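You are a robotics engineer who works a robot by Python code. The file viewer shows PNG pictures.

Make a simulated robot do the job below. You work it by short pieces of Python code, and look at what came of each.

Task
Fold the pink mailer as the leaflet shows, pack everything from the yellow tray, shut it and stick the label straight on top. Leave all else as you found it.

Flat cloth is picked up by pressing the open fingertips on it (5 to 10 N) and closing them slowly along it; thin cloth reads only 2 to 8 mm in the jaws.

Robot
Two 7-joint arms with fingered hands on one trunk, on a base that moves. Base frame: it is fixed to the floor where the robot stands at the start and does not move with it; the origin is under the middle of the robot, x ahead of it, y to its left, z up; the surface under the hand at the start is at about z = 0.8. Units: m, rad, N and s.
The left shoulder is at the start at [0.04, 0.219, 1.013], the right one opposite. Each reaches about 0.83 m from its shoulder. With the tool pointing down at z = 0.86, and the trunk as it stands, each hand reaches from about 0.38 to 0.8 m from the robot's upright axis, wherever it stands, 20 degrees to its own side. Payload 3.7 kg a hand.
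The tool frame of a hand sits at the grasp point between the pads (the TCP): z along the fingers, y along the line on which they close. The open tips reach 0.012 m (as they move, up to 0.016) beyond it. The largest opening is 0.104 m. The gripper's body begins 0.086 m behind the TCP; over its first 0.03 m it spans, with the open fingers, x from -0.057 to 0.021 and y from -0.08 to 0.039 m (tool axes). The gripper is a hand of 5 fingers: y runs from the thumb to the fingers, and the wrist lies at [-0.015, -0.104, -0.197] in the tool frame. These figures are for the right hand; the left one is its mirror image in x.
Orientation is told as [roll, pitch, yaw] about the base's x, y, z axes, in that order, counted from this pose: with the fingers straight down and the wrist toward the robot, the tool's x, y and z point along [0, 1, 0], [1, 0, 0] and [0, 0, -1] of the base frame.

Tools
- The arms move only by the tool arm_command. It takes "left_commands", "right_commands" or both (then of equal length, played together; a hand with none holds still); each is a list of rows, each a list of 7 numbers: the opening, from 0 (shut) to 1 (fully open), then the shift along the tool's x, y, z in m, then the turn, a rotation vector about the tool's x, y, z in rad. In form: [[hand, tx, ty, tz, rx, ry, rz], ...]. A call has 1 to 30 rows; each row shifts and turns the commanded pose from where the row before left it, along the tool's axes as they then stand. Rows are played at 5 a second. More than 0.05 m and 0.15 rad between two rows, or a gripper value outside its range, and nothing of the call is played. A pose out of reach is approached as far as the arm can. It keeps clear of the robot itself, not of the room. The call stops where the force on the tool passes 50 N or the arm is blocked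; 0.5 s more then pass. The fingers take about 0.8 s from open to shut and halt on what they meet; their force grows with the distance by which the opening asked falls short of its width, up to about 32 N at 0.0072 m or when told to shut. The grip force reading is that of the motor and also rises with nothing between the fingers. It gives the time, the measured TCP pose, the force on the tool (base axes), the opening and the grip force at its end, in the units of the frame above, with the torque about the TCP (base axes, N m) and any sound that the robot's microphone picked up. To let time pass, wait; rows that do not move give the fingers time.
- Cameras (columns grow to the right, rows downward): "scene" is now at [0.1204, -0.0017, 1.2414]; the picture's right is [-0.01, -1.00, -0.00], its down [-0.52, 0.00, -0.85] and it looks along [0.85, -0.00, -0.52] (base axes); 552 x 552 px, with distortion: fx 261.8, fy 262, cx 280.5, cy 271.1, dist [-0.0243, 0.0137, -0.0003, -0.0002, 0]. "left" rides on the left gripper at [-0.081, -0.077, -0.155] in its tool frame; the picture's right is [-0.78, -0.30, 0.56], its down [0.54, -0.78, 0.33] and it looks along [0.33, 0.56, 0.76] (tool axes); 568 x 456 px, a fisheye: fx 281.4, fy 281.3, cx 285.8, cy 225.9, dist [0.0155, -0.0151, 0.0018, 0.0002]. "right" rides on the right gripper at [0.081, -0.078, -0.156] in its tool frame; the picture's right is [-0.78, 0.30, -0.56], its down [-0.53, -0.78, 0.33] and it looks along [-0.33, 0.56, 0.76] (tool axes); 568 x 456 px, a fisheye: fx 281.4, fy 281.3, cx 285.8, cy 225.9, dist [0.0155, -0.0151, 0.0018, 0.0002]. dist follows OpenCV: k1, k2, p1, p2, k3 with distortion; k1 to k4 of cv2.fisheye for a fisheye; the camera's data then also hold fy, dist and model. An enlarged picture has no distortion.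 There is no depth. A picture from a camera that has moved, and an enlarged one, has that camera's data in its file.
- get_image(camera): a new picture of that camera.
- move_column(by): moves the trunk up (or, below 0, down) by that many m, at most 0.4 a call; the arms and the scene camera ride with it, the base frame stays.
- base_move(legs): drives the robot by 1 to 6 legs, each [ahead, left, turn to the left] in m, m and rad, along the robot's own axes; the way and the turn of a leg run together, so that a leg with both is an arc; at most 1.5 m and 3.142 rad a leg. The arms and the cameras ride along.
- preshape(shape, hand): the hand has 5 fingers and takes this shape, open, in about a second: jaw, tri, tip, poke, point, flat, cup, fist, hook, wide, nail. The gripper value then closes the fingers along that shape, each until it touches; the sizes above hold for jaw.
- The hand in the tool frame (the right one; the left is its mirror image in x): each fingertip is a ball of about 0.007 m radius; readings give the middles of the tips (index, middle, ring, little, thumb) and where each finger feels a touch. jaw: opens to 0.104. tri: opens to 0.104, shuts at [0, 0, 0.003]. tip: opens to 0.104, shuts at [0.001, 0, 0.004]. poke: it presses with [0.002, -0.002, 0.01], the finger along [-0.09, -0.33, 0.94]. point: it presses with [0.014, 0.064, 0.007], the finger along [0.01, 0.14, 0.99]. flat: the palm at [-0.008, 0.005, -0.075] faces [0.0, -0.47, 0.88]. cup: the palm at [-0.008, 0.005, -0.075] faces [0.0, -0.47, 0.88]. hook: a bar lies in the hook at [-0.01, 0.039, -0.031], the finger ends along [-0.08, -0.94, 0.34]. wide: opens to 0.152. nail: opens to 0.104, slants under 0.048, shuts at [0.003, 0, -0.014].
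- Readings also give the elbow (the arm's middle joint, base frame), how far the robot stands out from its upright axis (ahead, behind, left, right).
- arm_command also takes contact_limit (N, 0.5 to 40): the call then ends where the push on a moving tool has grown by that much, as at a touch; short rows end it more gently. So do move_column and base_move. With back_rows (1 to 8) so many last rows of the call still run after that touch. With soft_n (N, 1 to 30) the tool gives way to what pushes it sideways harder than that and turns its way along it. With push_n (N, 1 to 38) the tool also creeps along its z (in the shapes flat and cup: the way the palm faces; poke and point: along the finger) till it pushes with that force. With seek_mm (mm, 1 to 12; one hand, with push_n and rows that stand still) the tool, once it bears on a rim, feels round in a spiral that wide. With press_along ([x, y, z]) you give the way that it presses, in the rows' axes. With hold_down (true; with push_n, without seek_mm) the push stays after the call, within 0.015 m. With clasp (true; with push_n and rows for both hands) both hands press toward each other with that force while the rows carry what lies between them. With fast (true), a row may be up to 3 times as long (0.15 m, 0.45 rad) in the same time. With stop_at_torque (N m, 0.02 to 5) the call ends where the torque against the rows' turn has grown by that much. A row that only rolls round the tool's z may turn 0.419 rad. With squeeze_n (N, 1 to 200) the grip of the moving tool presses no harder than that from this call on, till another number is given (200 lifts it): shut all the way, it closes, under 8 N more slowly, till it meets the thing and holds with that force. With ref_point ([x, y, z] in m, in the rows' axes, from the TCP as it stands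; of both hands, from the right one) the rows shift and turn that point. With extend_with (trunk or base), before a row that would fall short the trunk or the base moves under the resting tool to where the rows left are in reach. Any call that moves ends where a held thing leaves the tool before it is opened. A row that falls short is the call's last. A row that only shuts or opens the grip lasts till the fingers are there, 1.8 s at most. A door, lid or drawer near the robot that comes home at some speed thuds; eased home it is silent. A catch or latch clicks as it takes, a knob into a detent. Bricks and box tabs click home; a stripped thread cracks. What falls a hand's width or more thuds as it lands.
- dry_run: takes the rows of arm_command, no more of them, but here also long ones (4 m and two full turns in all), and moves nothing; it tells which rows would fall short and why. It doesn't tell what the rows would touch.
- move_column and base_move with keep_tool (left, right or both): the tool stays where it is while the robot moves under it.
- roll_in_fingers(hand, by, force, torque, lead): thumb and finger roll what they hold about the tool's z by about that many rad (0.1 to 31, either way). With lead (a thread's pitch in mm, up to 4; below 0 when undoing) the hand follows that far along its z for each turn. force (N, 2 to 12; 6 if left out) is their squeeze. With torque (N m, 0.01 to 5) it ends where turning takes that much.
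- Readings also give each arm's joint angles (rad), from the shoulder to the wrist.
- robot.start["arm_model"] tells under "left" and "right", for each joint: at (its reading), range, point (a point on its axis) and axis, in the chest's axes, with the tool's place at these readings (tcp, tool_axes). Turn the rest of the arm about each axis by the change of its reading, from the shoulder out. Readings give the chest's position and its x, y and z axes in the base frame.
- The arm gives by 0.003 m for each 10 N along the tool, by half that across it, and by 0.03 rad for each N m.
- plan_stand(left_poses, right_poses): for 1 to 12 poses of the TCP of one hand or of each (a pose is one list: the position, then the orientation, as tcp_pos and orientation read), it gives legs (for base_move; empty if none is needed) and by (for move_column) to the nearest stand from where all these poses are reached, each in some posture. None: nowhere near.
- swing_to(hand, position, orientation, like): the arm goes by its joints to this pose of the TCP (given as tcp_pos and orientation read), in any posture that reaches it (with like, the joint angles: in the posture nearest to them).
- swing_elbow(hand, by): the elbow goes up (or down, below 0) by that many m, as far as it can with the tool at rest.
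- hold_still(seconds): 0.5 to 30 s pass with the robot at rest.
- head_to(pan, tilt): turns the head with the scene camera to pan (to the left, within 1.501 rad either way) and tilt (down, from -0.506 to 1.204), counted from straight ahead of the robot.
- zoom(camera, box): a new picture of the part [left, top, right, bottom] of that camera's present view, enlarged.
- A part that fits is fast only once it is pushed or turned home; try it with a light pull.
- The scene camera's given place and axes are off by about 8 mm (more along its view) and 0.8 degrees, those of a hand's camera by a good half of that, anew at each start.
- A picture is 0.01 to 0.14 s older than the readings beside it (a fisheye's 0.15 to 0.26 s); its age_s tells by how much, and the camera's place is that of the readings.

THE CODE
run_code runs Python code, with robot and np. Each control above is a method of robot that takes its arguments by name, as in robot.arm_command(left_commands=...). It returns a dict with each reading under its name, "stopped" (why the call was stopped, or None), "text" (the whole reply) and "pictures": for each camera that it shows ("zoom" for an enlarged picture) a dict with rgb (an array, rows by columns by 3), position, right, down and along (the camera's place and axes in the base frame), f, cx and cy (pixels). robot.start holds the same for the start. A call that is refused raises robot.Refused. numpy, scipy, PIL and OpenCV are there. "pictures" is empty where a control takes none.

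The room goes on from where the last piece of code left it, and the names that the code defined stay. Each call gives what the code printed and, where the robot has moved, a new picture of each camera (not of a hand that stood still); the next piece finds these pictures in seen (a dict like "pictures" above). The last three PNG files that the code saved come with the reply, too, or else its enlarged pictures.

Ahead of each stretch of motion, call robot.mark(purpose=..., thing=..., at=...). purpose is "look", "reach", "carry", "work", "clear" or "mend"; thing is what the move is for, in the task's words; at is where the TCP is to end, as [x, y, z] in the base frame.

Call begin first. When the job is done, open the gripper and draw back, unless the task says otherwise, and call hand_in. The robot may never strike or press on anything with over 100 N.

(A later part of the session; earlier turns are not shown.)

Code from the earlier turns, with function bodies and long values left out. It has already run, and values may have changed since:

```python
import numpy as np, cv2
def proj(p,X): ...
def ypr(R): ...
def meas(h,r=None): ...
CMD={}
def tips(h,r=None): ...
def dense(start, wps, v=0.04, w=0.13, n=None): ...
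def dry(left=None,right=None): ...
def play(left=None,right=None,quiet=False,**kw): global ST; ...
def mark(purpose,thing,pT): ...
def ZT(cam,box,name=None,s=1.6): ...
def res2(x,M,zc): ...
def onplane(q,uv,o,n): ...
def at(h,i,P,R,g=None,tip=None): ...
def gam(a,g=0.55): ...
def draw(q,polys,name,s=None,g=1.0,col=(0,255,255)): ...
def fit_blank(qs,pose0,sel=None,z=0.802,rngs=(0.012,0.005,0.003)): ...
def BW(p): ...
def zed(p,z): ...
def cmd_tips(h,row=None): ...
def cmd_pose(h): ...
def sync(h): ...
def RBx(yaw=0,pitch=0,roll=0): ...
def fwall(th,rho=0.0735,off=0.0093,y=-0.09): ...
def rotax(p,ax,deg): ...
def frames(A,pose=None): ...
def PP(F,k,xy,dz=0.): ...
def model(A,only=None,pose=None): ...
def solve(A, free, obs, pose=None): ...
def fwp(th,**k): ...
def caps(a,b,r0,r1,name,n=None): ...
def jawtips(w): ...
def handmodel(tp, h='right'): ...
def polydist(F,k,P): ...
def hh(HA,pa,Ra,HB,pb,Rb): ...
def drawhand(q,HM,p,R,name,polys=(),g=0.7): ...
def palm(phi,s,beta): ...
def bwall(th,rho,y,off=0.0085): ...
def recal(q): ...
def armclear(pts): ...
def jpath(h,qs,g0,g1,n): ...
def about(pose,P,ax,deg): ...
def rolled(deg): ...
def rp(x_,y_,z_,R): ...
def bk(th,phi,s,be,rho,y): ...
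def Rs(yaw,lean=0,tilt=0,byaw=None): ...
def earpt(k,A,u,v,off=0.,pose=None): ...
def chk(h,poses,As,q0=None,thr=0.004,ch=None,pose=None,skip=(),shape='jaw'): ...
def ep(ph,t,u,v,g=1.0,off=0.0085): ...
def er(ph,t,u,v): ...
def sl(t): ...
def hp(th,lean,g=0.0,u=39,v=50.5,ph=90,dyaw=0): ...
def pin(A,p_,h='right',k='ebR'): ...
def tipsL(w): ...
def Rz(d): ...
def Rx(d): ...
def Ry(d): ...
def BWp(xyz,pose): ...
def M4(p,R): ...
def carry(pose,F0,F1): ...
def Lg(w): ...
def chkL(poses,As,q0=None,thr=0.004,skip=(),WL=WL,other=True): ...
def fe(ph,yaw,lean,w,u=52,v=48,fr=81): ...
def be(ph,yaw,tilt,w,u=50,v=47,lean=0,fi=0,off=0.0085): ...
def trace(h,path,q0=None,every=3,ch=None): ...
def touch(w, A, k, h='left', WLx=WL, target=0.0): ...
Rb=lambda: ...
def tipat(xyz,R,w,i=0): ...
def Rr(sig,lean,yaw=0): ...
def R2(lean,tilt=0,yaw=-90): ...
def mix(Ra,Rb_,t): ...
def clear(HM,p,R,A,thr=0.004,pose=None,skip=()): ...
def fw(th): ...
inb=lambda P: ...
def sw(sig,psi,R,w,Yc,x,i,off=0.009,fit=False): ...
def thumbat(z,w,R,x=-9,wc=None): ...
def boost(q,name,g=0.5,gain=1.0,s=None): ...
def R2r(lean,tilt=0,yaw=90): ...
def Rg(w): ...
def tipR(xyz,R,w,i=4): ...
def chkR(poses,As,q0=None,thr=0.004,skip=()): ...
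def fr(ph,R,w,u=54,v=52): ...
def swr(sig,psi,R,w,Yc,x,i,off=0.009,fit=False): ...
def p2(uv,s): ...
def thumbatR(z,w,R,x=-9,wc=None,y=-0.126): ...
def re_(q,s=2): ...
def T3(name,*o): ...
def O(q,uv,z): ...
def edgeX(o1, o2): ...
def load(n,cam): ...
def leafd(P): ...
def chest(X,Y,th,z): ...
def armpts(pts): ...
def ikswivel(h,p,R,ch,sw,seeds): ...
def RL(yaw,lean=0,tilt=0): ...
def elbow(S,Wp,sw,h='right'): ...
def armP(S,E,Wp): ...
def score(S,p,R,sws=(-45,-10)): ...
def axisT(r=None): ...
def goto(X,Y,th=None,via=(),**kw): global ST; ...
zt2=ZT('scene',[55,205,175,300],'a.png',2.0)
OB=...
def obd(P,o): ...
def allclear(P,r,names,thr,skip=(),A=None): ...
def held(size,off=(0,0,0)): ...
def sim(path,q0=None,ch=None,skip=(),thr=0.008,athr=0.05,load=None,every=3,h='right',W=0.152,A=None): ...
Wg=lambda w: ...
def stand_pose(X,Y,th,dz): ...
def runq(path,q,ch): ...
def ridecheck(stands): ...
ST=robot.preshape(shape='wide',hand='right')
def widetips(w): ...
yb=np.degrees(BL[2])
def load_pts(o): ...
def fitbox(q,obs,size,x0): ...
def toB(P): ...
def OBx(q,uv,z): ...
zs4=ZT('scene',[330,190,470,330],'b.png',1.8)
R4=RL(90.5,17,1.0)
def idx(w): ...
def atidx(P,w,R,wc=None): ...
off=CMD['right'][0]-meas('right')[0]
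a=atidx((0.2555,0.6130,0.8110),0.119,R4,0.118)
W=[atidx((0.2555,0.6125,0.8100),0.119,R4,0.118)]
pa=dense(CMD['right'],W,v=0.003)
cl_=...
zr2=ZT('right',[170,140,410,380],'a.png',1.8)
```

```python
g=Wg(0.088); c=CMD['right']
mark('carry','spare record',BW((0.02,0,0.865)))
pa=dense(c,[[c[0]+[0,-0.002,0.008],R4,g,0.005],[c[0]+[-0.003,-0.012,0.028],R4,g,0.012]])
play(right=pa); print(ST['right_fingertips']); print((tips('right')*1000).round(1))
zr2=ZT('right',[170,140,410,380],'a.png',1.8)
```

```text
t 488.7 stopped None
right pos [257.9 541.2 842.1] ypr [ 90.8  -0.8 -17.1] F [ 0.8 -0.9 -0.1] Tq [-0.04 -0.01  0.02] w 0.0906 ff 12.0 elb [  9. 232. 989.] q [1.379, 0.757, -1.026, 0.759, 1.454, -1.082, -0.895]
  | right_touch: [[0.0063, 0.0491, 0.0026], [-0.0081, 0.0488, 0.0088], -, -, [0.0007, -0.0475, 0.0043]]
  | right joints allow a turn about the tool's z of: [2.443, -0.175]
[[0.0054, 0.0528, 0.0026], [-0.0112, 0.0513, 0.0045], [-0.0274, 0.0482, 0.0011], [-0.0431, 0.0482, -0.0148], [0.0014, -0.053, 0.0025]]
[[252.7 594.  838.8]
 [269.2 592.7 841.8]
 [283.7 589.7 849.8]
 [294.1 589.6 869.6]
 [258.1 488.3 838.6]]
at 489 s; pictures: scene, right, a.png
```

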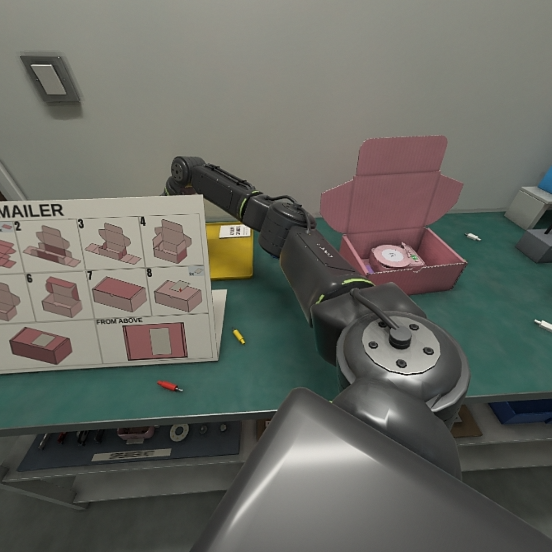

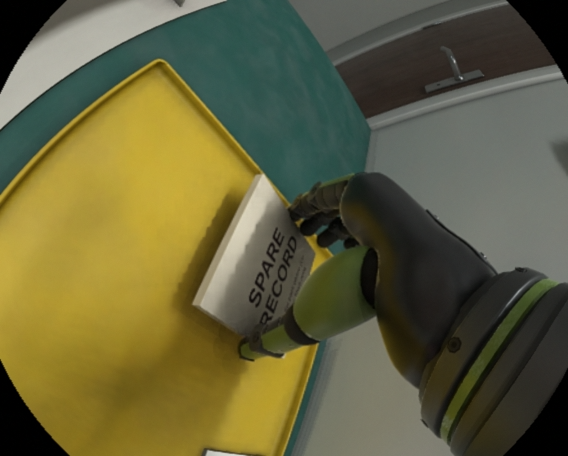

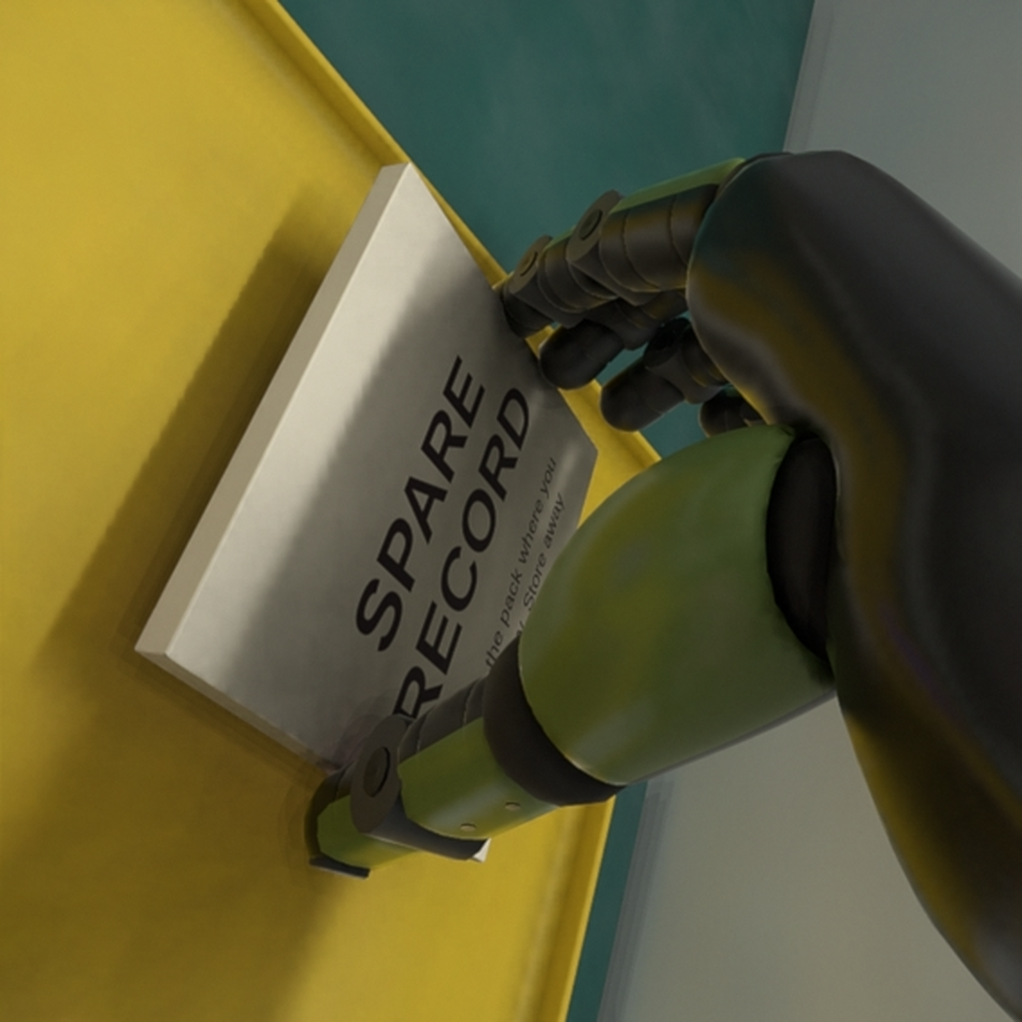

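```python
SZ=np.array([0.0495,0.0493,0.0032])
c,Rm=fitbox(zr2,[(zr2,(410,164),(-1,1,1)),(zr2,(385,167),(-1,1,-1)),(zr2,(597,452),(1,1,1)),(zr2,(166,653),(-1,-1,1)),(zr2,(135,650),(-1,-1,-1)),(zr2,(484,862),(1,-1,1))],SZ,[0.256,0.541,0.835,0,8,0])
p,R=meas('right'); cin=(c-p)@R; Rin=R.T@Rm; print((cin*1000).round(1))
T3('plat',(zs4,(440,464)),) if False else None
print('speaker in box: plat',OBx(zs4,(440,464),0.8498),'knob',OBx(zs4,(612,502),0.8443),'post',OBx(zs4,(517,384),0.8555),'head',OBx(zs4,(556,472),0.853))
```

```text
[257.4 542.7 830.7] [ 1.4 10.4  0.7] [0.2 0.3 0.2 0.2 0.2 0.2]
[ 3.9  1.4 10.8]
speaker in box: plat [18.3, 4.4, 849.8] knob [-5.3, -49.9, 844.3] post [53.0, -41.8, 855.5] head [3.8, -30.8, 853.0]
at 489 s; pictures: none, as the robot has not moved
```

```python
OB.pop('record',None)
cin=np.array([0.0033,0.001,0.0075]); SZ=np.array([0.049,0.049,0.0033])
LD=held(SZ)@Rin.T+cin
Rp=Rz(yb)@Rin.T; print(ypr(Rp))
P4=BW((0.017,0.022,0.8570))-Rp@cin; print(P4)
W2=[[np.array([0.225,0.47,0.872]),RL(90,15,1),g,0.03],[np.array([0.16,0.36,0.908]),RL(91,11,1),g,0.035],[np.array([0.078,0.21,0.928]),Rp,g,0.035],[P4+[-0.014,0.06,0.062],Rp,g,0.035],[P4+[-0.002,0.004,0.038],Rp,g,0.025],[P4+[0,0,0.008],Rp,g,0.015]]
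pa=dense(CMD['right'],W2); print(len(pa))
q=sim(pa+[[P4,Rp,g],[P4,Rp,Wg(0.11)]],every=5,thr=0.012,athr=0.03,load=LD,skip=('base','table')); t=dry(right=pa); print(t[:60])
```

```text
[ 93.2  -0.2 -27.5]
[ 0.08847376 -0.02901075  0.86517259]
22
0 [248 519 852] [ 1.35  0.86 -1.02  0.92  1.46 -1.11 -0.82] e0 [ 13 199 990]   
5 [175 386 902] [ 1.25  1.36 -0.96  1.52  1.68 -1.2  -0.62] e0 [  -8   46 1012]   
10 [ 85 241 927] [ 1.31  2.04 -1.11  2.11  1.87 -0.95 -0.76] e0 [-145 -105 1069]   
15 [ 75  70 928] [ 1.57  2.41 -1.3   1.95  2.14 -1.18 -1.37] e0 [-260 -147 1034]   
20 [ 88 -28 889] [ 1.66  2.45 -1.42  1.65  2.16 -1.33 -1.69] e0 [-271 -147 1009]   
21 [ 88 -29 873] [ 1.69  2.45 -1.47  1.65  2.15 -1.31 -1.72] e0 [-272 -147 1003] {'tonearm': 'thumb3 6'}  {'back': 'load 12', 'tonearm': 'load 5'}
22 [ 88 -29 865] [ 1.7   2.46 -1.49  1.66  2.14 -1.3  -1.73] e0 [-273 -147 1000] {'platter': 'thumb3 6', 'tonearm': 'thumb3 -2'}  {'back': 'load 11', 'platter': 'load 5', 'tonearm': 'load -1'}
23 [ 88 -29 865] [ 1.7   2.46 -1.49  1.66  2.14 -1.3  -1.73] e0 [-273 -147 1000] {'platter': 'thumb3 8', 'tonearm': 'thumb3 -0'}  {'back': 'load 11', 'platter': 'load 5', 'tonearm': 'load -1'}
every row is in reach
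right fingertips at the last pose, as
at 489 s; pictures: scene
```

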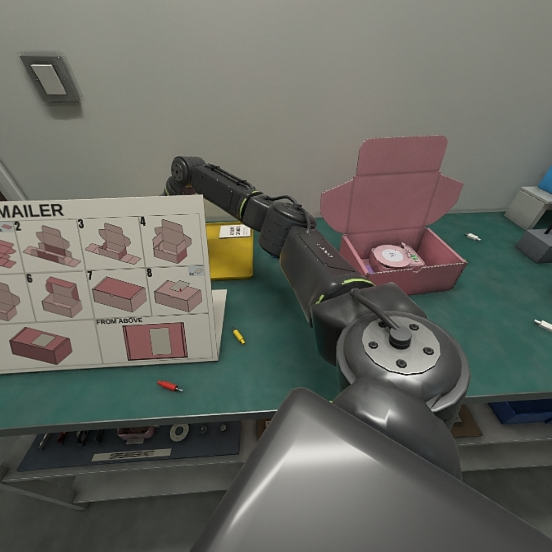

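```python
W2=[[np.array([0.228,0.47,0.872]),RL(91,18.5,1),g,0.03],[np.array([0.165,0.35,0.908]),RL(92,22,0.6),g,0.035],[np.array([0.082,0.20,0.928]),Rp,g,0.035],[P4+[-0.012,0.06,0.060],Rp,g,0.035],[P4+[-0.002,0.004,0.036],Rp,g,0.025],[P4+[0,0,0.008],Rp,g,0.015]]
pa=dense(CMD['right'],W2); print(len(pa))
q=sim(pa,every=50,thr=0.015,athr=0.03,load=LD,skip=('base','table','tonearm','platter','back'))
```

```text
21
0 [249 518 853] [ 1.34  0.87 -1.02  0.95  1.45 -1.1  -0.81] e0 [ 13 195 989]   
12 [ 80 157 928] [ 1.45  2.27 -1.24  2.09  2.02 -1.   -1.09] e0 [-215 -136 1056]   {'wL': 'load 14'}
19 [ 88 -28 889] [ 1.66  2.45 -1.42  1.66  2.17 -1.32 -1.7 ] e0 [-271 -147 1011]   {'lid': 'load 14'}
20 [ 88 -29 873] [ 1.68  2.45 -1.47  1.65  2.16 -1.3  -1.72] e0 [-272 -147 1005]
at 489 s; pictures: none, as the robot has not moved
```

```python
t=dry(right=pa); print(t[:80])
```

```text
every row is in reach
right fingertips at the last pose, as now bent (base frame
at 489 s; pictures: scene
```

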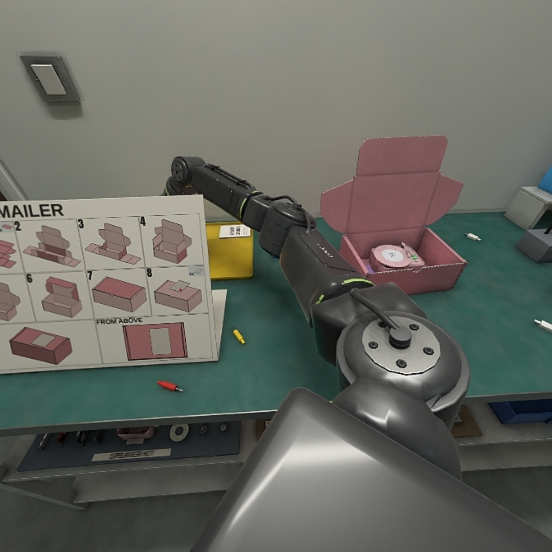

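```python
mark('carry','spare record',P4); play(right=pa)
zr2=ZT('right',[150,130,430,410],'a.png',1.8)
zs4=ZT('scene',[330,190,470,330],'b.png',1.8)
```

```text
t 490.3 stopped stopped in row 7 (right hand): the held thing left the tool; the commanded pose is now the measured one
right pos [199.4 410.  891.6] ypr [ 91.9  -0.7 -20.7] F [-0.8 -0.9  0. ] Tq [ 0.06  0.   -0.01] w 0.0872 ff 12.0 elb [  -2.   60. 1007.] q [1.222, 1.302, -0.958, 1.522, 1.527, -1.103, -0.642]
  | right joints allow a turn about the tool's z of: [3.316, -2.269]
  | stopped in row 7 (right hand): the held thing left the tool; the commanded pose is now the measured one
at 490 s; pictures: scene, right, a.png, b.png
```

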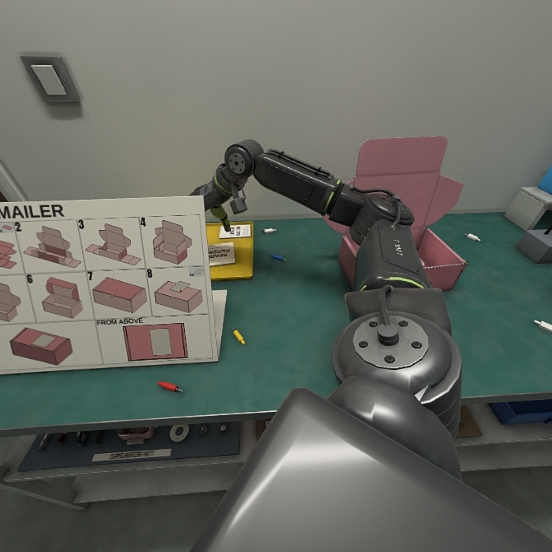

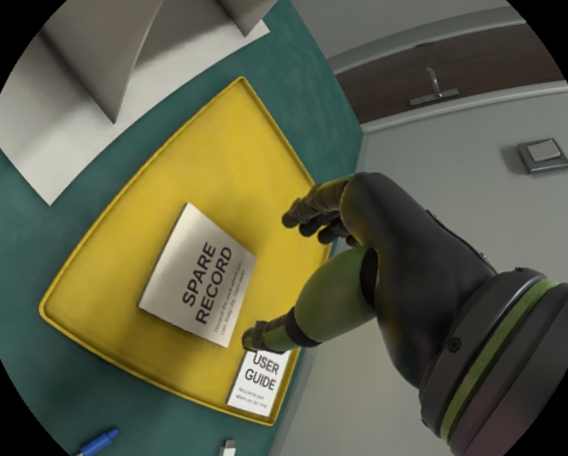

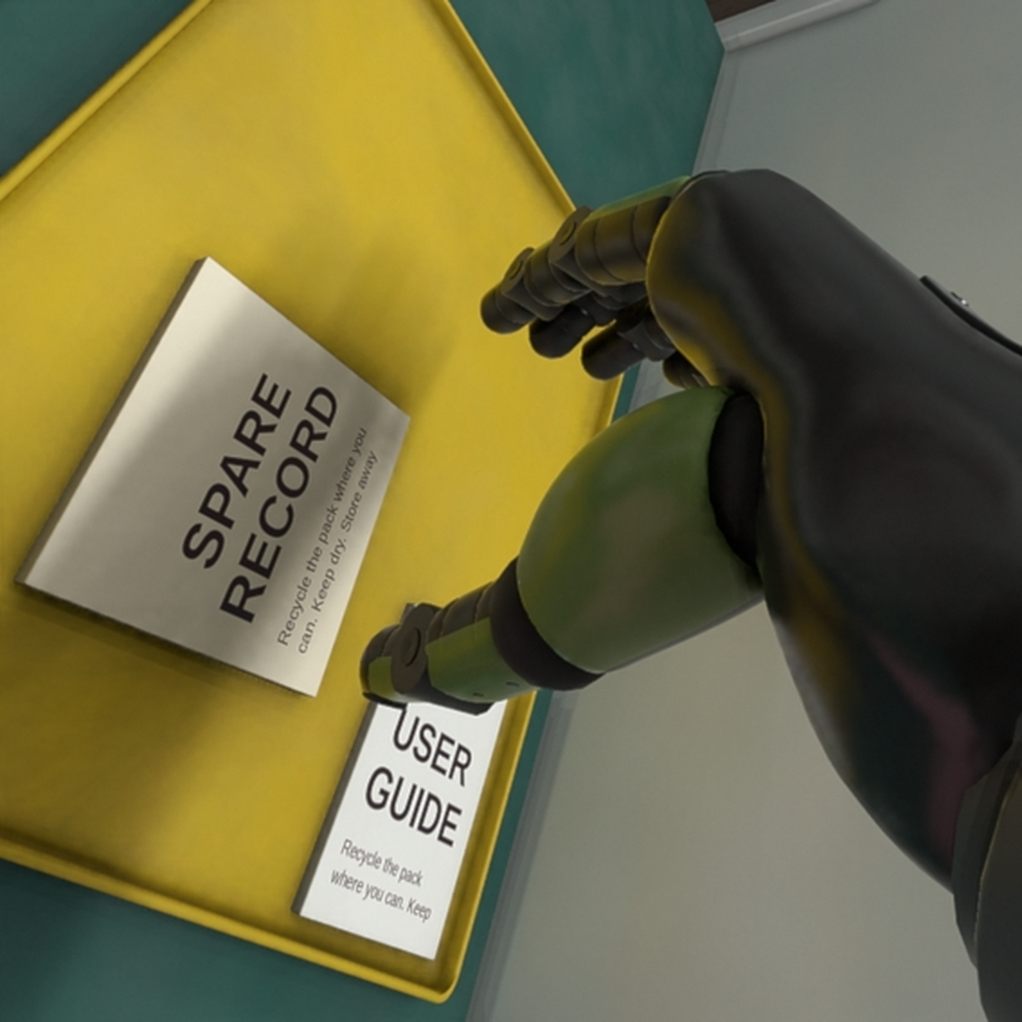

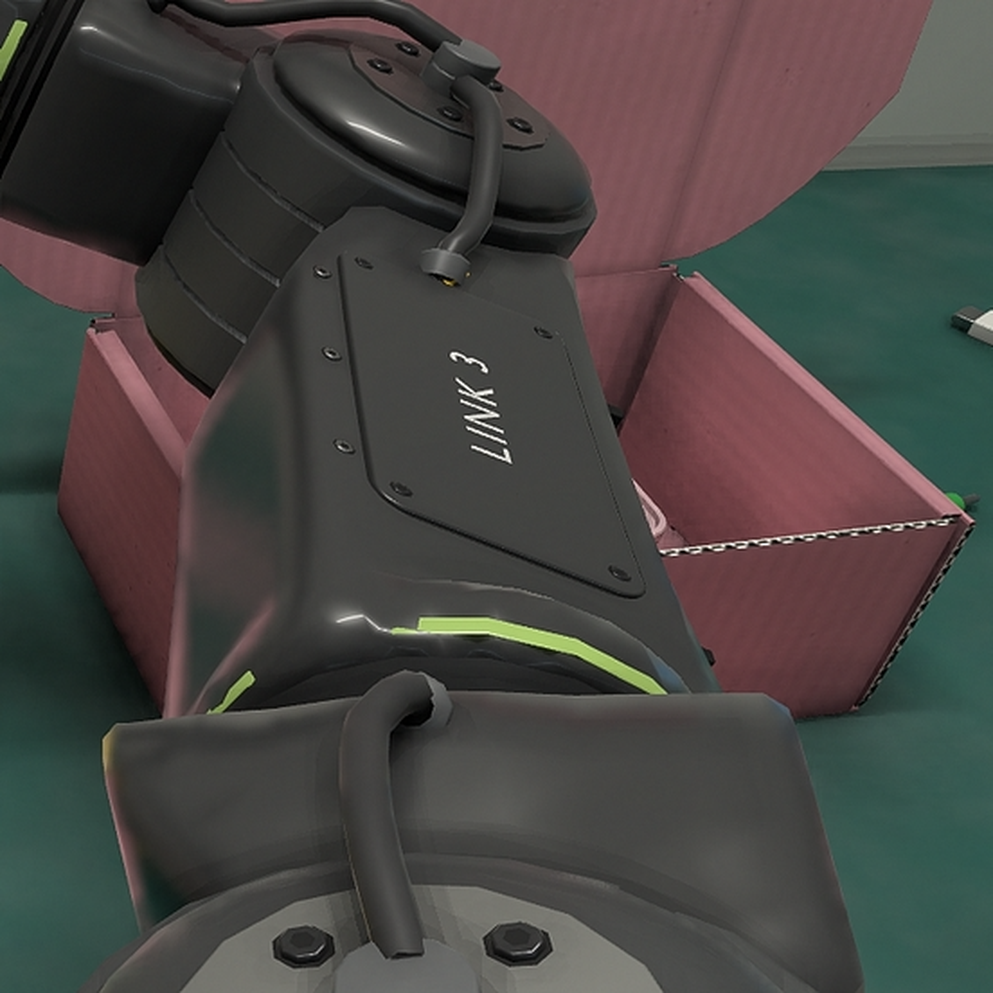

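```python
zs3=ZT('scene',[195,210,275,290],'a.png',1.9)
print('top',[O(zr2,u,0.809).tolist() for u in ((207,256),(410,418),(317,696),(27,584))],'bottom',O(zr2,(197,260),0.803),O(zr2,(15,582),0.803))
print('guide',[O(zr2,u,0.8072).tolist() for u in ((299,915),(434,958))])
```

```text
top [[144.3, 449.1, 809.0], [241.3, 459.2, 809.0], [252.5, 363.1, 809.0], [155.5, 352.6, 809.0]] bottom [144.9 449.5 803. ] [155.4 352.7 803. ]
guide [[281.2, 311.2, 807.2], [351.2, 311.8, 807.2]]
at 490 s; pictures: a.png
```

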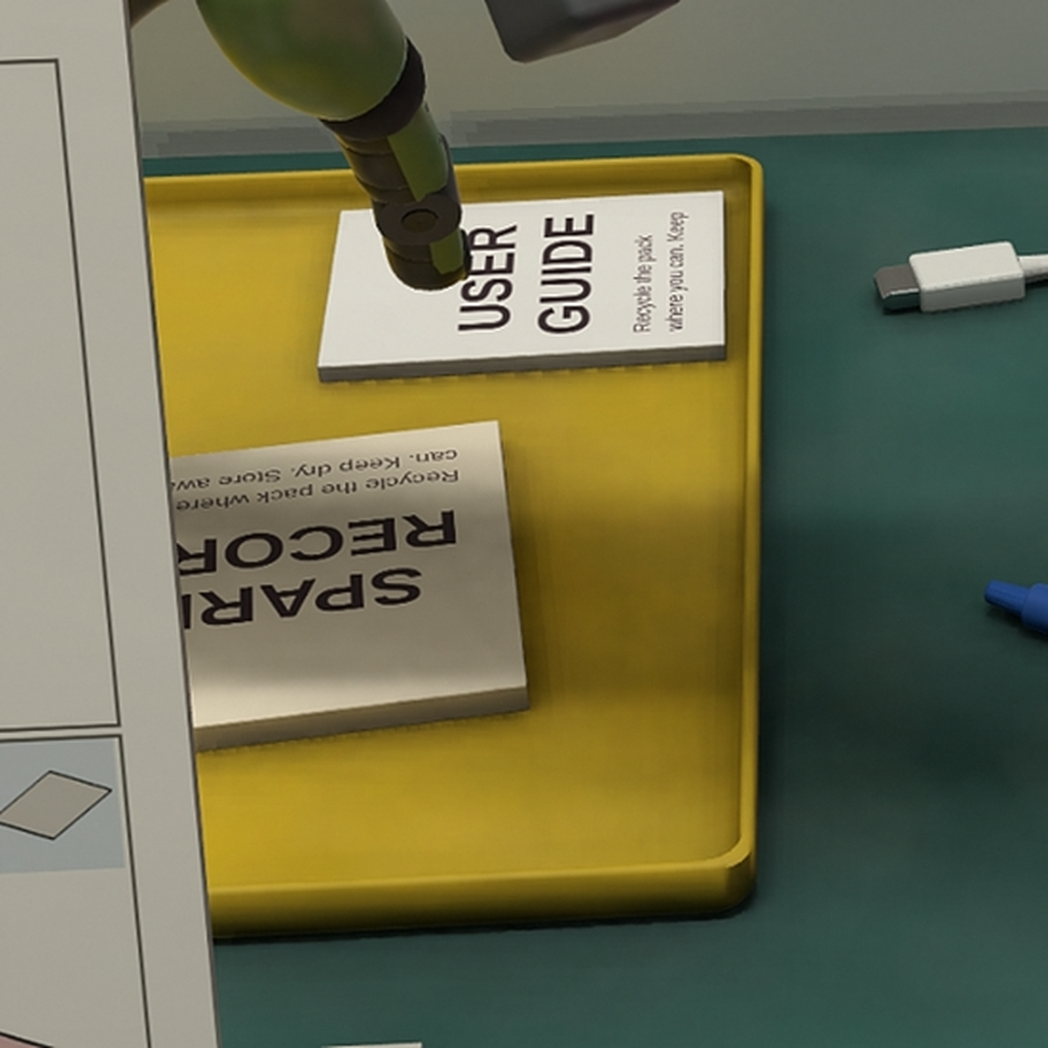

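```python
print('guide scene',[O(zs3,u,0.8072).tolist() for u in ((319,366),(725,345),(723,191),(341,211))])
OB['record']=((0.1984,0.406,0.806),6.3,(0.0487,0.0485,0.003))
OB['guide']=((0.3155,0.360,0.805),0.4,(0.035,0.048,0.0022))
def thb(w): return np.array([0.0,-np.interp(w,[0.08,0.104,0.119,0.14],[0.047,0.059,0.0667,0.0776]),np.interp(w,[0.08,0.104,0.119,0.14],[0.0032,0.0024,-0.0023,-0.0087])])
def atth(P,w,R,wc=None): return [np.array(P)-R@thb(w),R,Wg(w if wc is None else wc)]
R5=RL(90.4,28,1.5); w5=0.108
print('index-thumb',(R5@(idx(w5)-thb(w5))*1000).round(1),'middle',(R5@(widetips(w5)[1]-thb(w5))*1000).round(1))
CMD['right'][2]=Wg(0.088)
a0=atth((0.3175,0.325,0.826),w5,R5); a1=atth((0.3175,0.325,0.8135),w5,R5); a2=atth((0.3075,0.345,0.8135),w5,R5); a3=atth((0.3075,0.3215,0.810),w5,R5)
pa=dense(CMD['right'],[[a0[0]+[-0.03,0.005,0.025],R5,a0[2]],a0+[0.02]],v=0.03)
q=sim(pa+[a1,a2,a3],every=2,thr=0.006,athr=0.04,skip=('table',)); print(dry(right=pa+[a1,a2,a3])[:80])
```

```text
guide scene [[279.4, 407.2, 807.2], [279.3, 313.0, 807.2], [349.1, 313.4, 807.2], [348.6, 407.8, 807.2]]
index-thumb [ -7.1 120.9  -0.6] middle [  8.  122.2   6.7]
0 [227 404 881] [ 1.2   1.28 -0.96  1.43  1.53 -1.06 -0.74] e0 [  -2   65 1001]   
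1 [252 398 871] [ 1.19  1.26 -0.96  1.34  1.54 -1.02 -0.83] e0 [ -1  69 998]  {'wL': 'fore 36'} 
2 [273 394 861] [ 1.17  1.25 -0.96  1.27  1.55 -0.97 -0.91] e0 [  1  74 994]  {'wL': 'fore 27'} 
3 [290 390 850] [ 1.16  1.22 -0.96  1.2   1.56 -0.93 -0.98] e0 [  2  80 990]  {'wL': 'fore 21'} 
4 [305 388 840] [ 1.15  1.19 -0.95  1.11  1.58 -0.93 -1.06] e0 [  4  90 985]  {'wL': 'fore 17'} 
5 [316 386 828] [ 1.15  1.16 -0.95  1.03  1.61 -0.92 -1.12] e0 [  5  99 981]  {'wL': 'fore 15'} 
6 [316 386 816] [ 1.12  1.15 -0.95  1.02  1.62 -0.89 -1.14] e0 [  5  99 977] {'guide': 'thumb3 -1'} {'wL': 'fore 14'} 
7 [306 406 816] [ 1.13  1.13 -0.97  1.06  1.57 -0.88 -1.06] e0 [  6 106 975] {'guide': 'thumb3 -1'} {'wL': 'fore 26'} 
8 [306 382 812] [ 1.09  1.19 -0.95  1.1   1.62 -0.87 -1.09] e0 [  2  87 977] {'rimR': 'thumb3 5', 'guide': 'thumb3 -5'} {'wL': 'fore 12'} 
every row is in reach
right fingertips at the last pose, as now bent (base frame
at 490 s; pictures: scene
```

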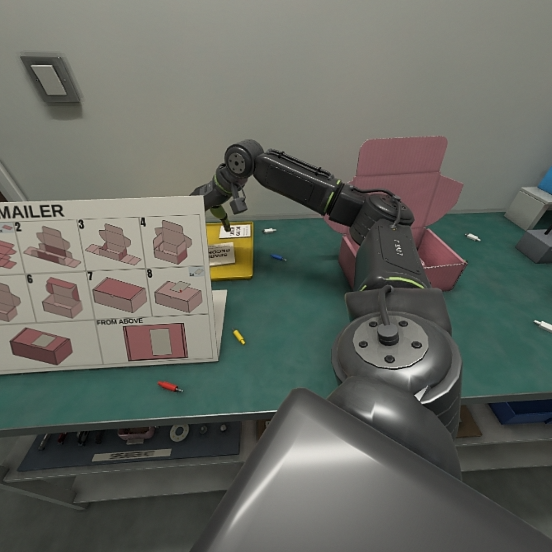

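```python
a0=atth((0.3170,0.336,0.824),w5,R5); a1=atth((0.3170,0.336,0.808),w5,R5)
pa=dense(CMD['right'],[[a0[0]+[-0.03,0.003,0.025],R5,a0[2]],a0+[0.02]],v=0.03)
mark('reach','user guide',a1[0]); play(right=pa); print((tips('right')*1000).round(1))
pa=dense(CMD['right'],[a1],v=0.002)
play(right=pa,contact_limit=1.6); print((tips('right')*1000).round(1)); print(CMD['right'][0])
zr2=ZT('right',[170,150,430,410],'a.png',1.8)
```

```text
t 492.0 stopped None
right pos [314.5 397.4 825.9] ypr [ 91.   -1.4 -27.8] F [-0.2  0.3  0.3] Tq [ 0.02 -0.03 -0.02] w 0.1017 ff 0.0 elb [  3. 107. 980.] q [1.145, 1.129, -0.929, 1.021, 1.576, -0.927, -1.107]
  | right joints allow a turn about the tool's z of: [3.142, -0.524]
[[309.8 456.2 822.2]
 [324.8 458.4 829.5]
 [337.1 457.9 841. ]
 [342.3 455.8 864.5]
 [316.2 336.1 824.1]]
t 494.0 stopped stopped in row 7 (right hand): the force on the tool changed by as much as was asked; the commanded pose now lies on the row's line, as far along as the tool got
right pos [316.3 397.5 817.7] ypr [ 91.   -1.3 -27.8] F [-0.3  0.3  0.3] Tq [-0.03  0.01  0.01] w 0.1074 ff 0.1 elb [  5. 109. 975.] q [1.126, 1.122, -0.925, 1.011, 1.578, -0.911, -1.117]
  | right_touch: [-, -, -, -, [0.0033, -0.0622, 0.0071]]
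  | right joints allow a turn about the tool's z of: [3.142, -0.524]
  | stopped in row 7 (right hand): the force on the tool changed by as much as was asked; the commanded pose now lies on the row's line, as far along as the tool got
[[311.7 456.3 813.9]
 [326.6 458.5 821.2]
 [339.  458.  832.6]
 [344.1 456.  856.2]
 [318.1 336.2 816.1]]
[0.31543312 0.39780241 0.81781297]
at 494 s; pictures: scene, right, a.png
```

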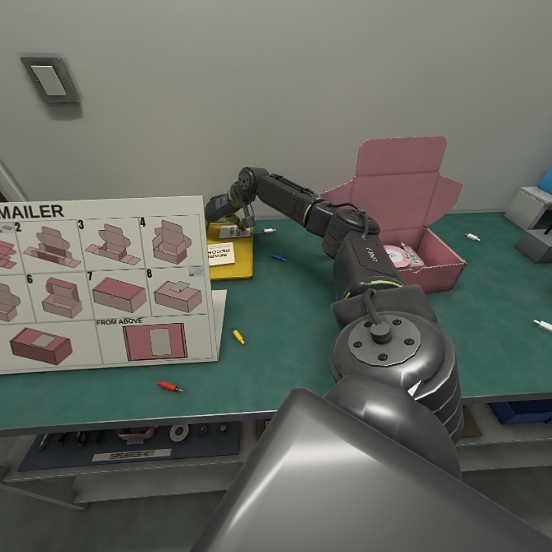

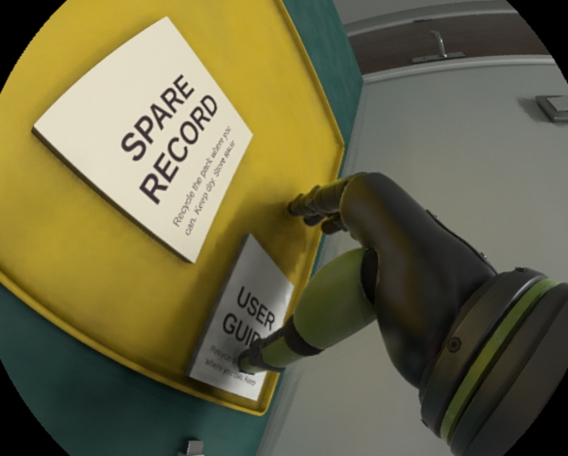

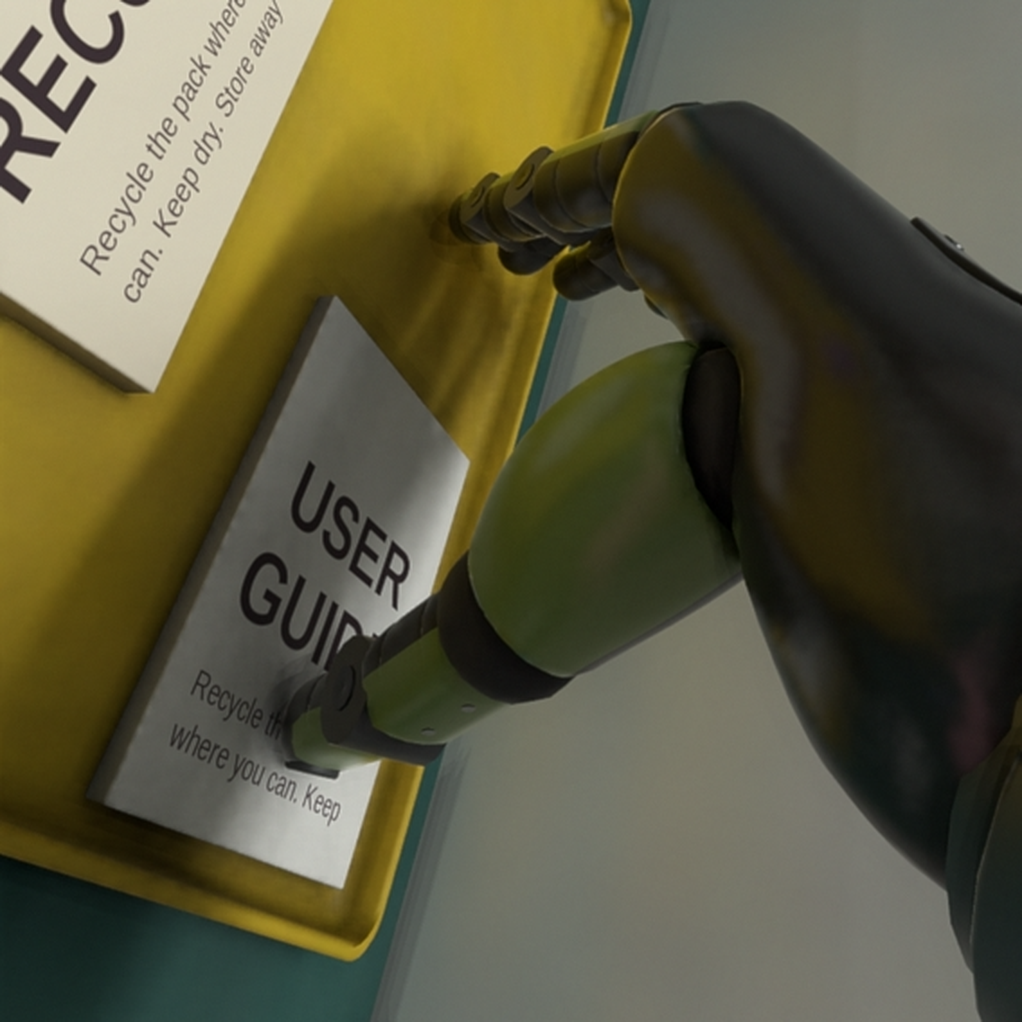

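```python
c=CMD['right']; CMD['right'][2]=Wg(w5)
W=[[c[0]+[0,0,-0.0028],c[1],Wg(w5),0.003],[c[0]+[-0.010,0.026,-0.0028],c[1],Wg(w5),0.008]]
mark('work','user guide',W[-1][0]); play(right=dense(c,W)); print((tips('right')*1000).round(1))
zr2=ZT('right',[170,150,430,410],'a.png',1.8)
zs3=ZT('scene',[195,210,275,290],'b.png',1.8)
```

```text
t 495.5 stopped None
right pos [307.1 423.5 817.1] ypr [ 91.  -1. -28.] F [ 0.3 -1.7  5.5] Tq [-0.28 -0.    0.01] w 0.1075 ff 0.1 elb [  6. 123. 974.] q [1.143, 1.08, -0.942, 1.033, 1.51, -0.904, -1.038]
  | right_touch: [-, -, -, -, [0.0027, -0.0663, 0.0063]]
  | right joints allow a turn about the tool's z of: [2.967, -0.698]
[[302.4 482.2 813. ]
 [317.3 484.4 820.3]
 [329.7 484.  831.8]
 [334.7 482.1 855.4]
 [309.4 362.9 816.3]]
at 495 s; pictures: scene, right, a.png, b.png
```

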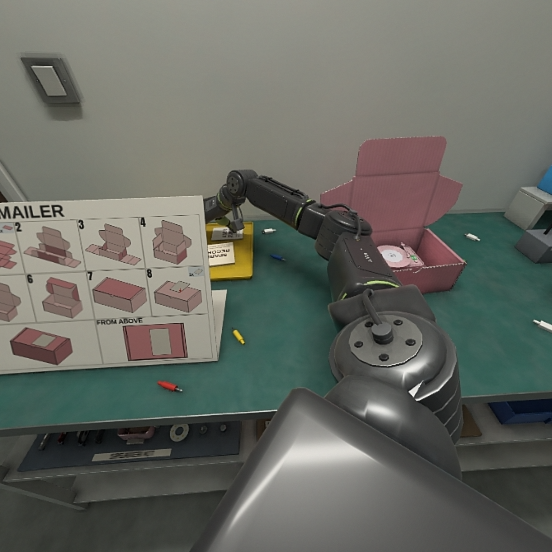

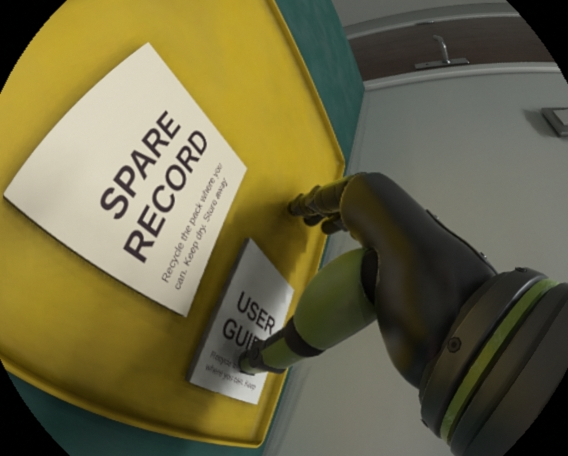

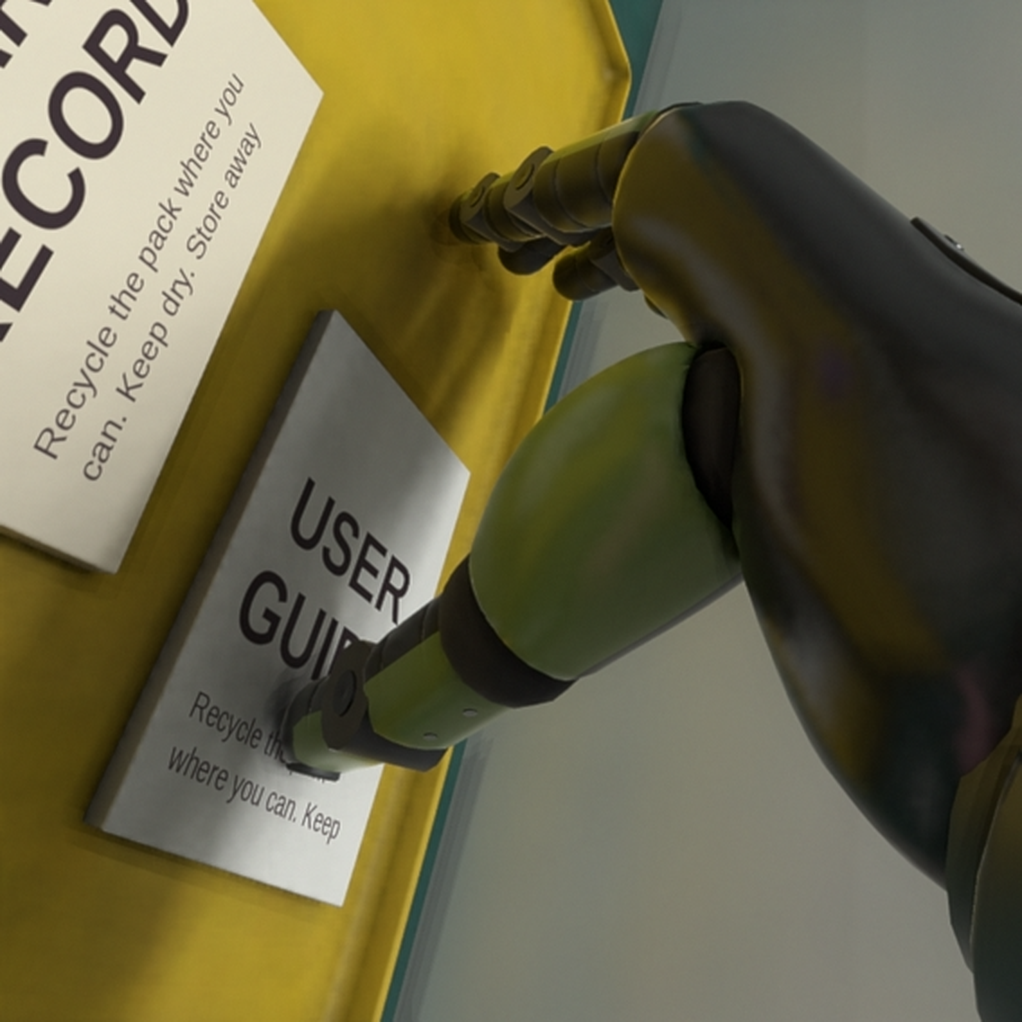

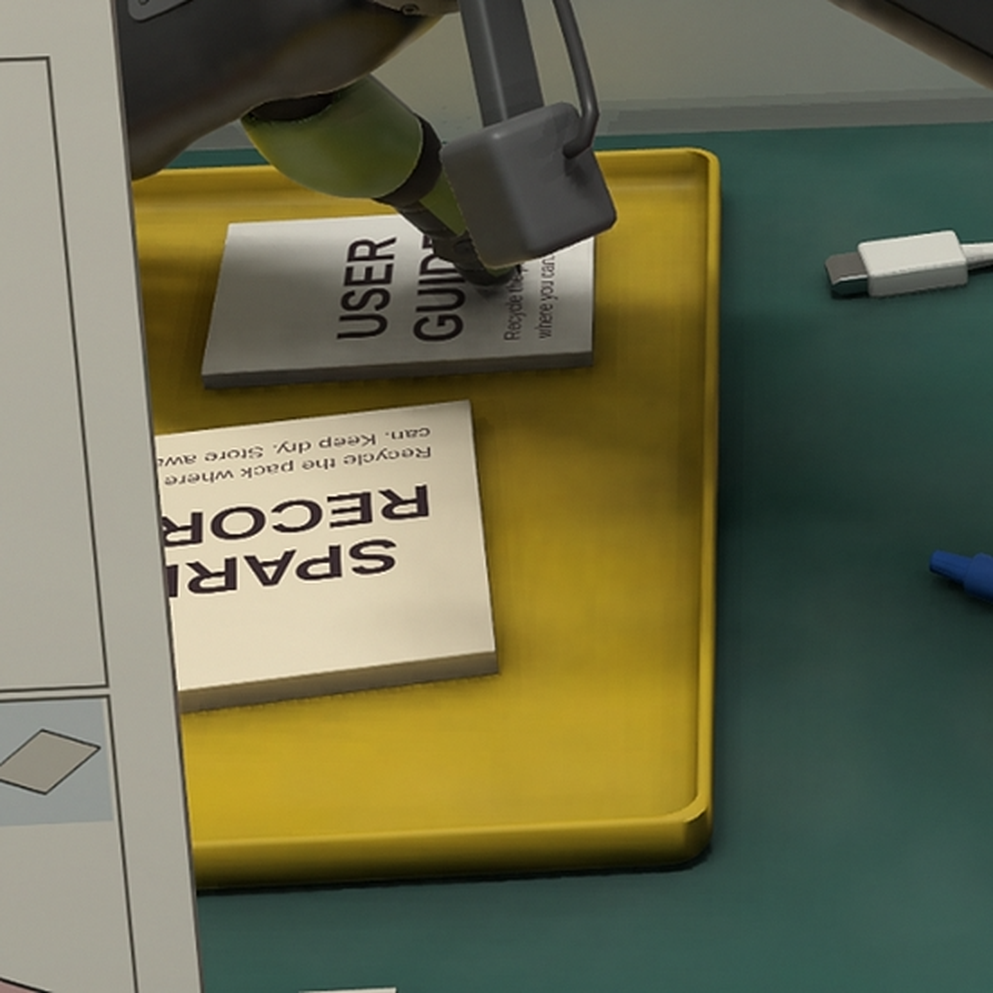

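```python
T3('near left',(zr2,(333,310)),(zs3,(202,374))); T3('near right',(zr2,(98,826)),(zs3,(592,352))); T3('far left',(zr2,(470,475)),(zs3,(229,224))); T3('rec far right',(zr2,(113,571)),(zs3,(469,400)))
for z in(0.8072,0.808): print([O(zr2,u,z).tolist() for u in ((333,310),(470,475),(341,906),(98,826))])
print([O(zr2,u,0.809).tolist() for u in ((113,571),(323,94))])
print(ST['right_fingertips'])
```

```text
near left [272.1 430.2 805.7] [0.4 0.4]
near right [270.8 335.5 807.2] [0.1 0.1]
far left [345.1 431.7 804.2] [0.1 0.1]
rec far right [249.2 364.2 809.8] [0.2 0.2]
[[270.1, 428.6, 807.2], [340.3, 429.3, 807.2], [341.0, 336.0, 807.2], [270.8, 335.6, 807.2]]
[[269.3, 427.9, 808.0], [339.0, 428.7, 808.0], [339.7, 336.0, 808.0], [270.0, 335.6, 808.0]]
[[249.8, 364.6, 809.0], [240.0, 460.4, 809.0]]
[[0.0056, 0.0587, 0.0028], [-0.011, 0.0608, 0.0034], [-0.0273, 0.0604, -0.001], [-0.0428, 0.0588, -0.0195], [-0.0012, -0.0606, 0.0004]]
at 495 s; pictures: none, as the robot has not moved
```

```python
OB['guide']=((0.3058,0.3825,0.805),0.4,(0.035,0.047,0.0022))
R5=RL(87.8,28,1.6)
def mid(P,w,R,wc=None):   # middle of the two tips at P
    return [np.array(P)-R@((idx(w)+thb(w))/2),R,Wg(w if wc is None else wc)]
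c=CMD['right']; Pm=np.array([0.3048,0.3828,0.8115])
W=[[c[0]+[0,-0.003,0.008],c[1],c[2],0.006],mid(Pm+[0,0.002,0.009],w5,R5)+[0.014],mid(Pm+[0,0,0.0008],w5,R5)+[0.005]]
pa=dense(c,W); cl_=[mid(Pm,0.098,R5),mid(Pm-[0,0,0.0005],0.092,R5,0.086),mid(Pm-[0,0,0.001],0.092,R5,0.084)]
mark('reach','user guide',cl_[-1][0]); play(right=pa); print((tips('right')*1000).round(1))
play(right=cl_+[cl_[-1]]*3,squeeze_n=4); print(ST['right_fingertips']); print((tips('right')*1000).round(1))
zr2=ZT('right',[170,150,430,410],'a.png',1.8)
```

```text
t 497.2 stopped None
right pos [307.1 383.  814.6] ypr [ 88.4  -1.1 -28. ] F [-0.2 -0.8  0.7] Tq [ 0.02  0.02 -0.01] w 0.1067 ff 0.0 elb [ -0.  85. 977.] q [1.065, 1.194, -0.92, 1.129, 1.543, -0.866, -1.0]
  | right joints allow a turn about the tool's z of: [3.316, -0.873]
[[305.  441.9 810.7]
 [320.  443.5 818. ]
 [332.3 442.5 829.5]
 [337.3 440.3 853.1]
 [306.4 321.3 812.2]]
t 498.8 stopped None
right pos [306.7 381.7 814.9] ypr [ 88.4  -1.3 -28. ] F [-0.3 -0.2  2.4] Tq [ 0.02 -0.02  0.01] w 0.0956 ff 3.7 elb [ -0.  85. 977.] q [1.065, 1.197, -0.92, 1.131, 1.545, -0.866, -1.002]
  | left_mean force: [-0.27, 0.03, -0.12]
  | right_mean force: [-0.03, 0.25, 1.44]
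  | right_touch: [[0.0062, 0.052, 0.0073], -, -, -, [0.0009, -0.0477, 0.0062]]
  | right joints allow a turn about the tool's z of: [3.316, -0.873]
[[0.0052, 0.0542, 0.0037], [-0.0112, 0.0541, 0.0035], [-0.0266, 0.0487, -0.0001], [-0.041, 0.0488, -0.0163], [-0.0017, -0.0531, 0.0044]]
[[305.3 436.1 810.4]
 [319.7 435.4 818.2]
 [331.5 429.5 828.5]
 [336.6 429.  849.6]
 [308.7 328.6 810.6]]
at 499 s; pictures: scene, right, a.png
```

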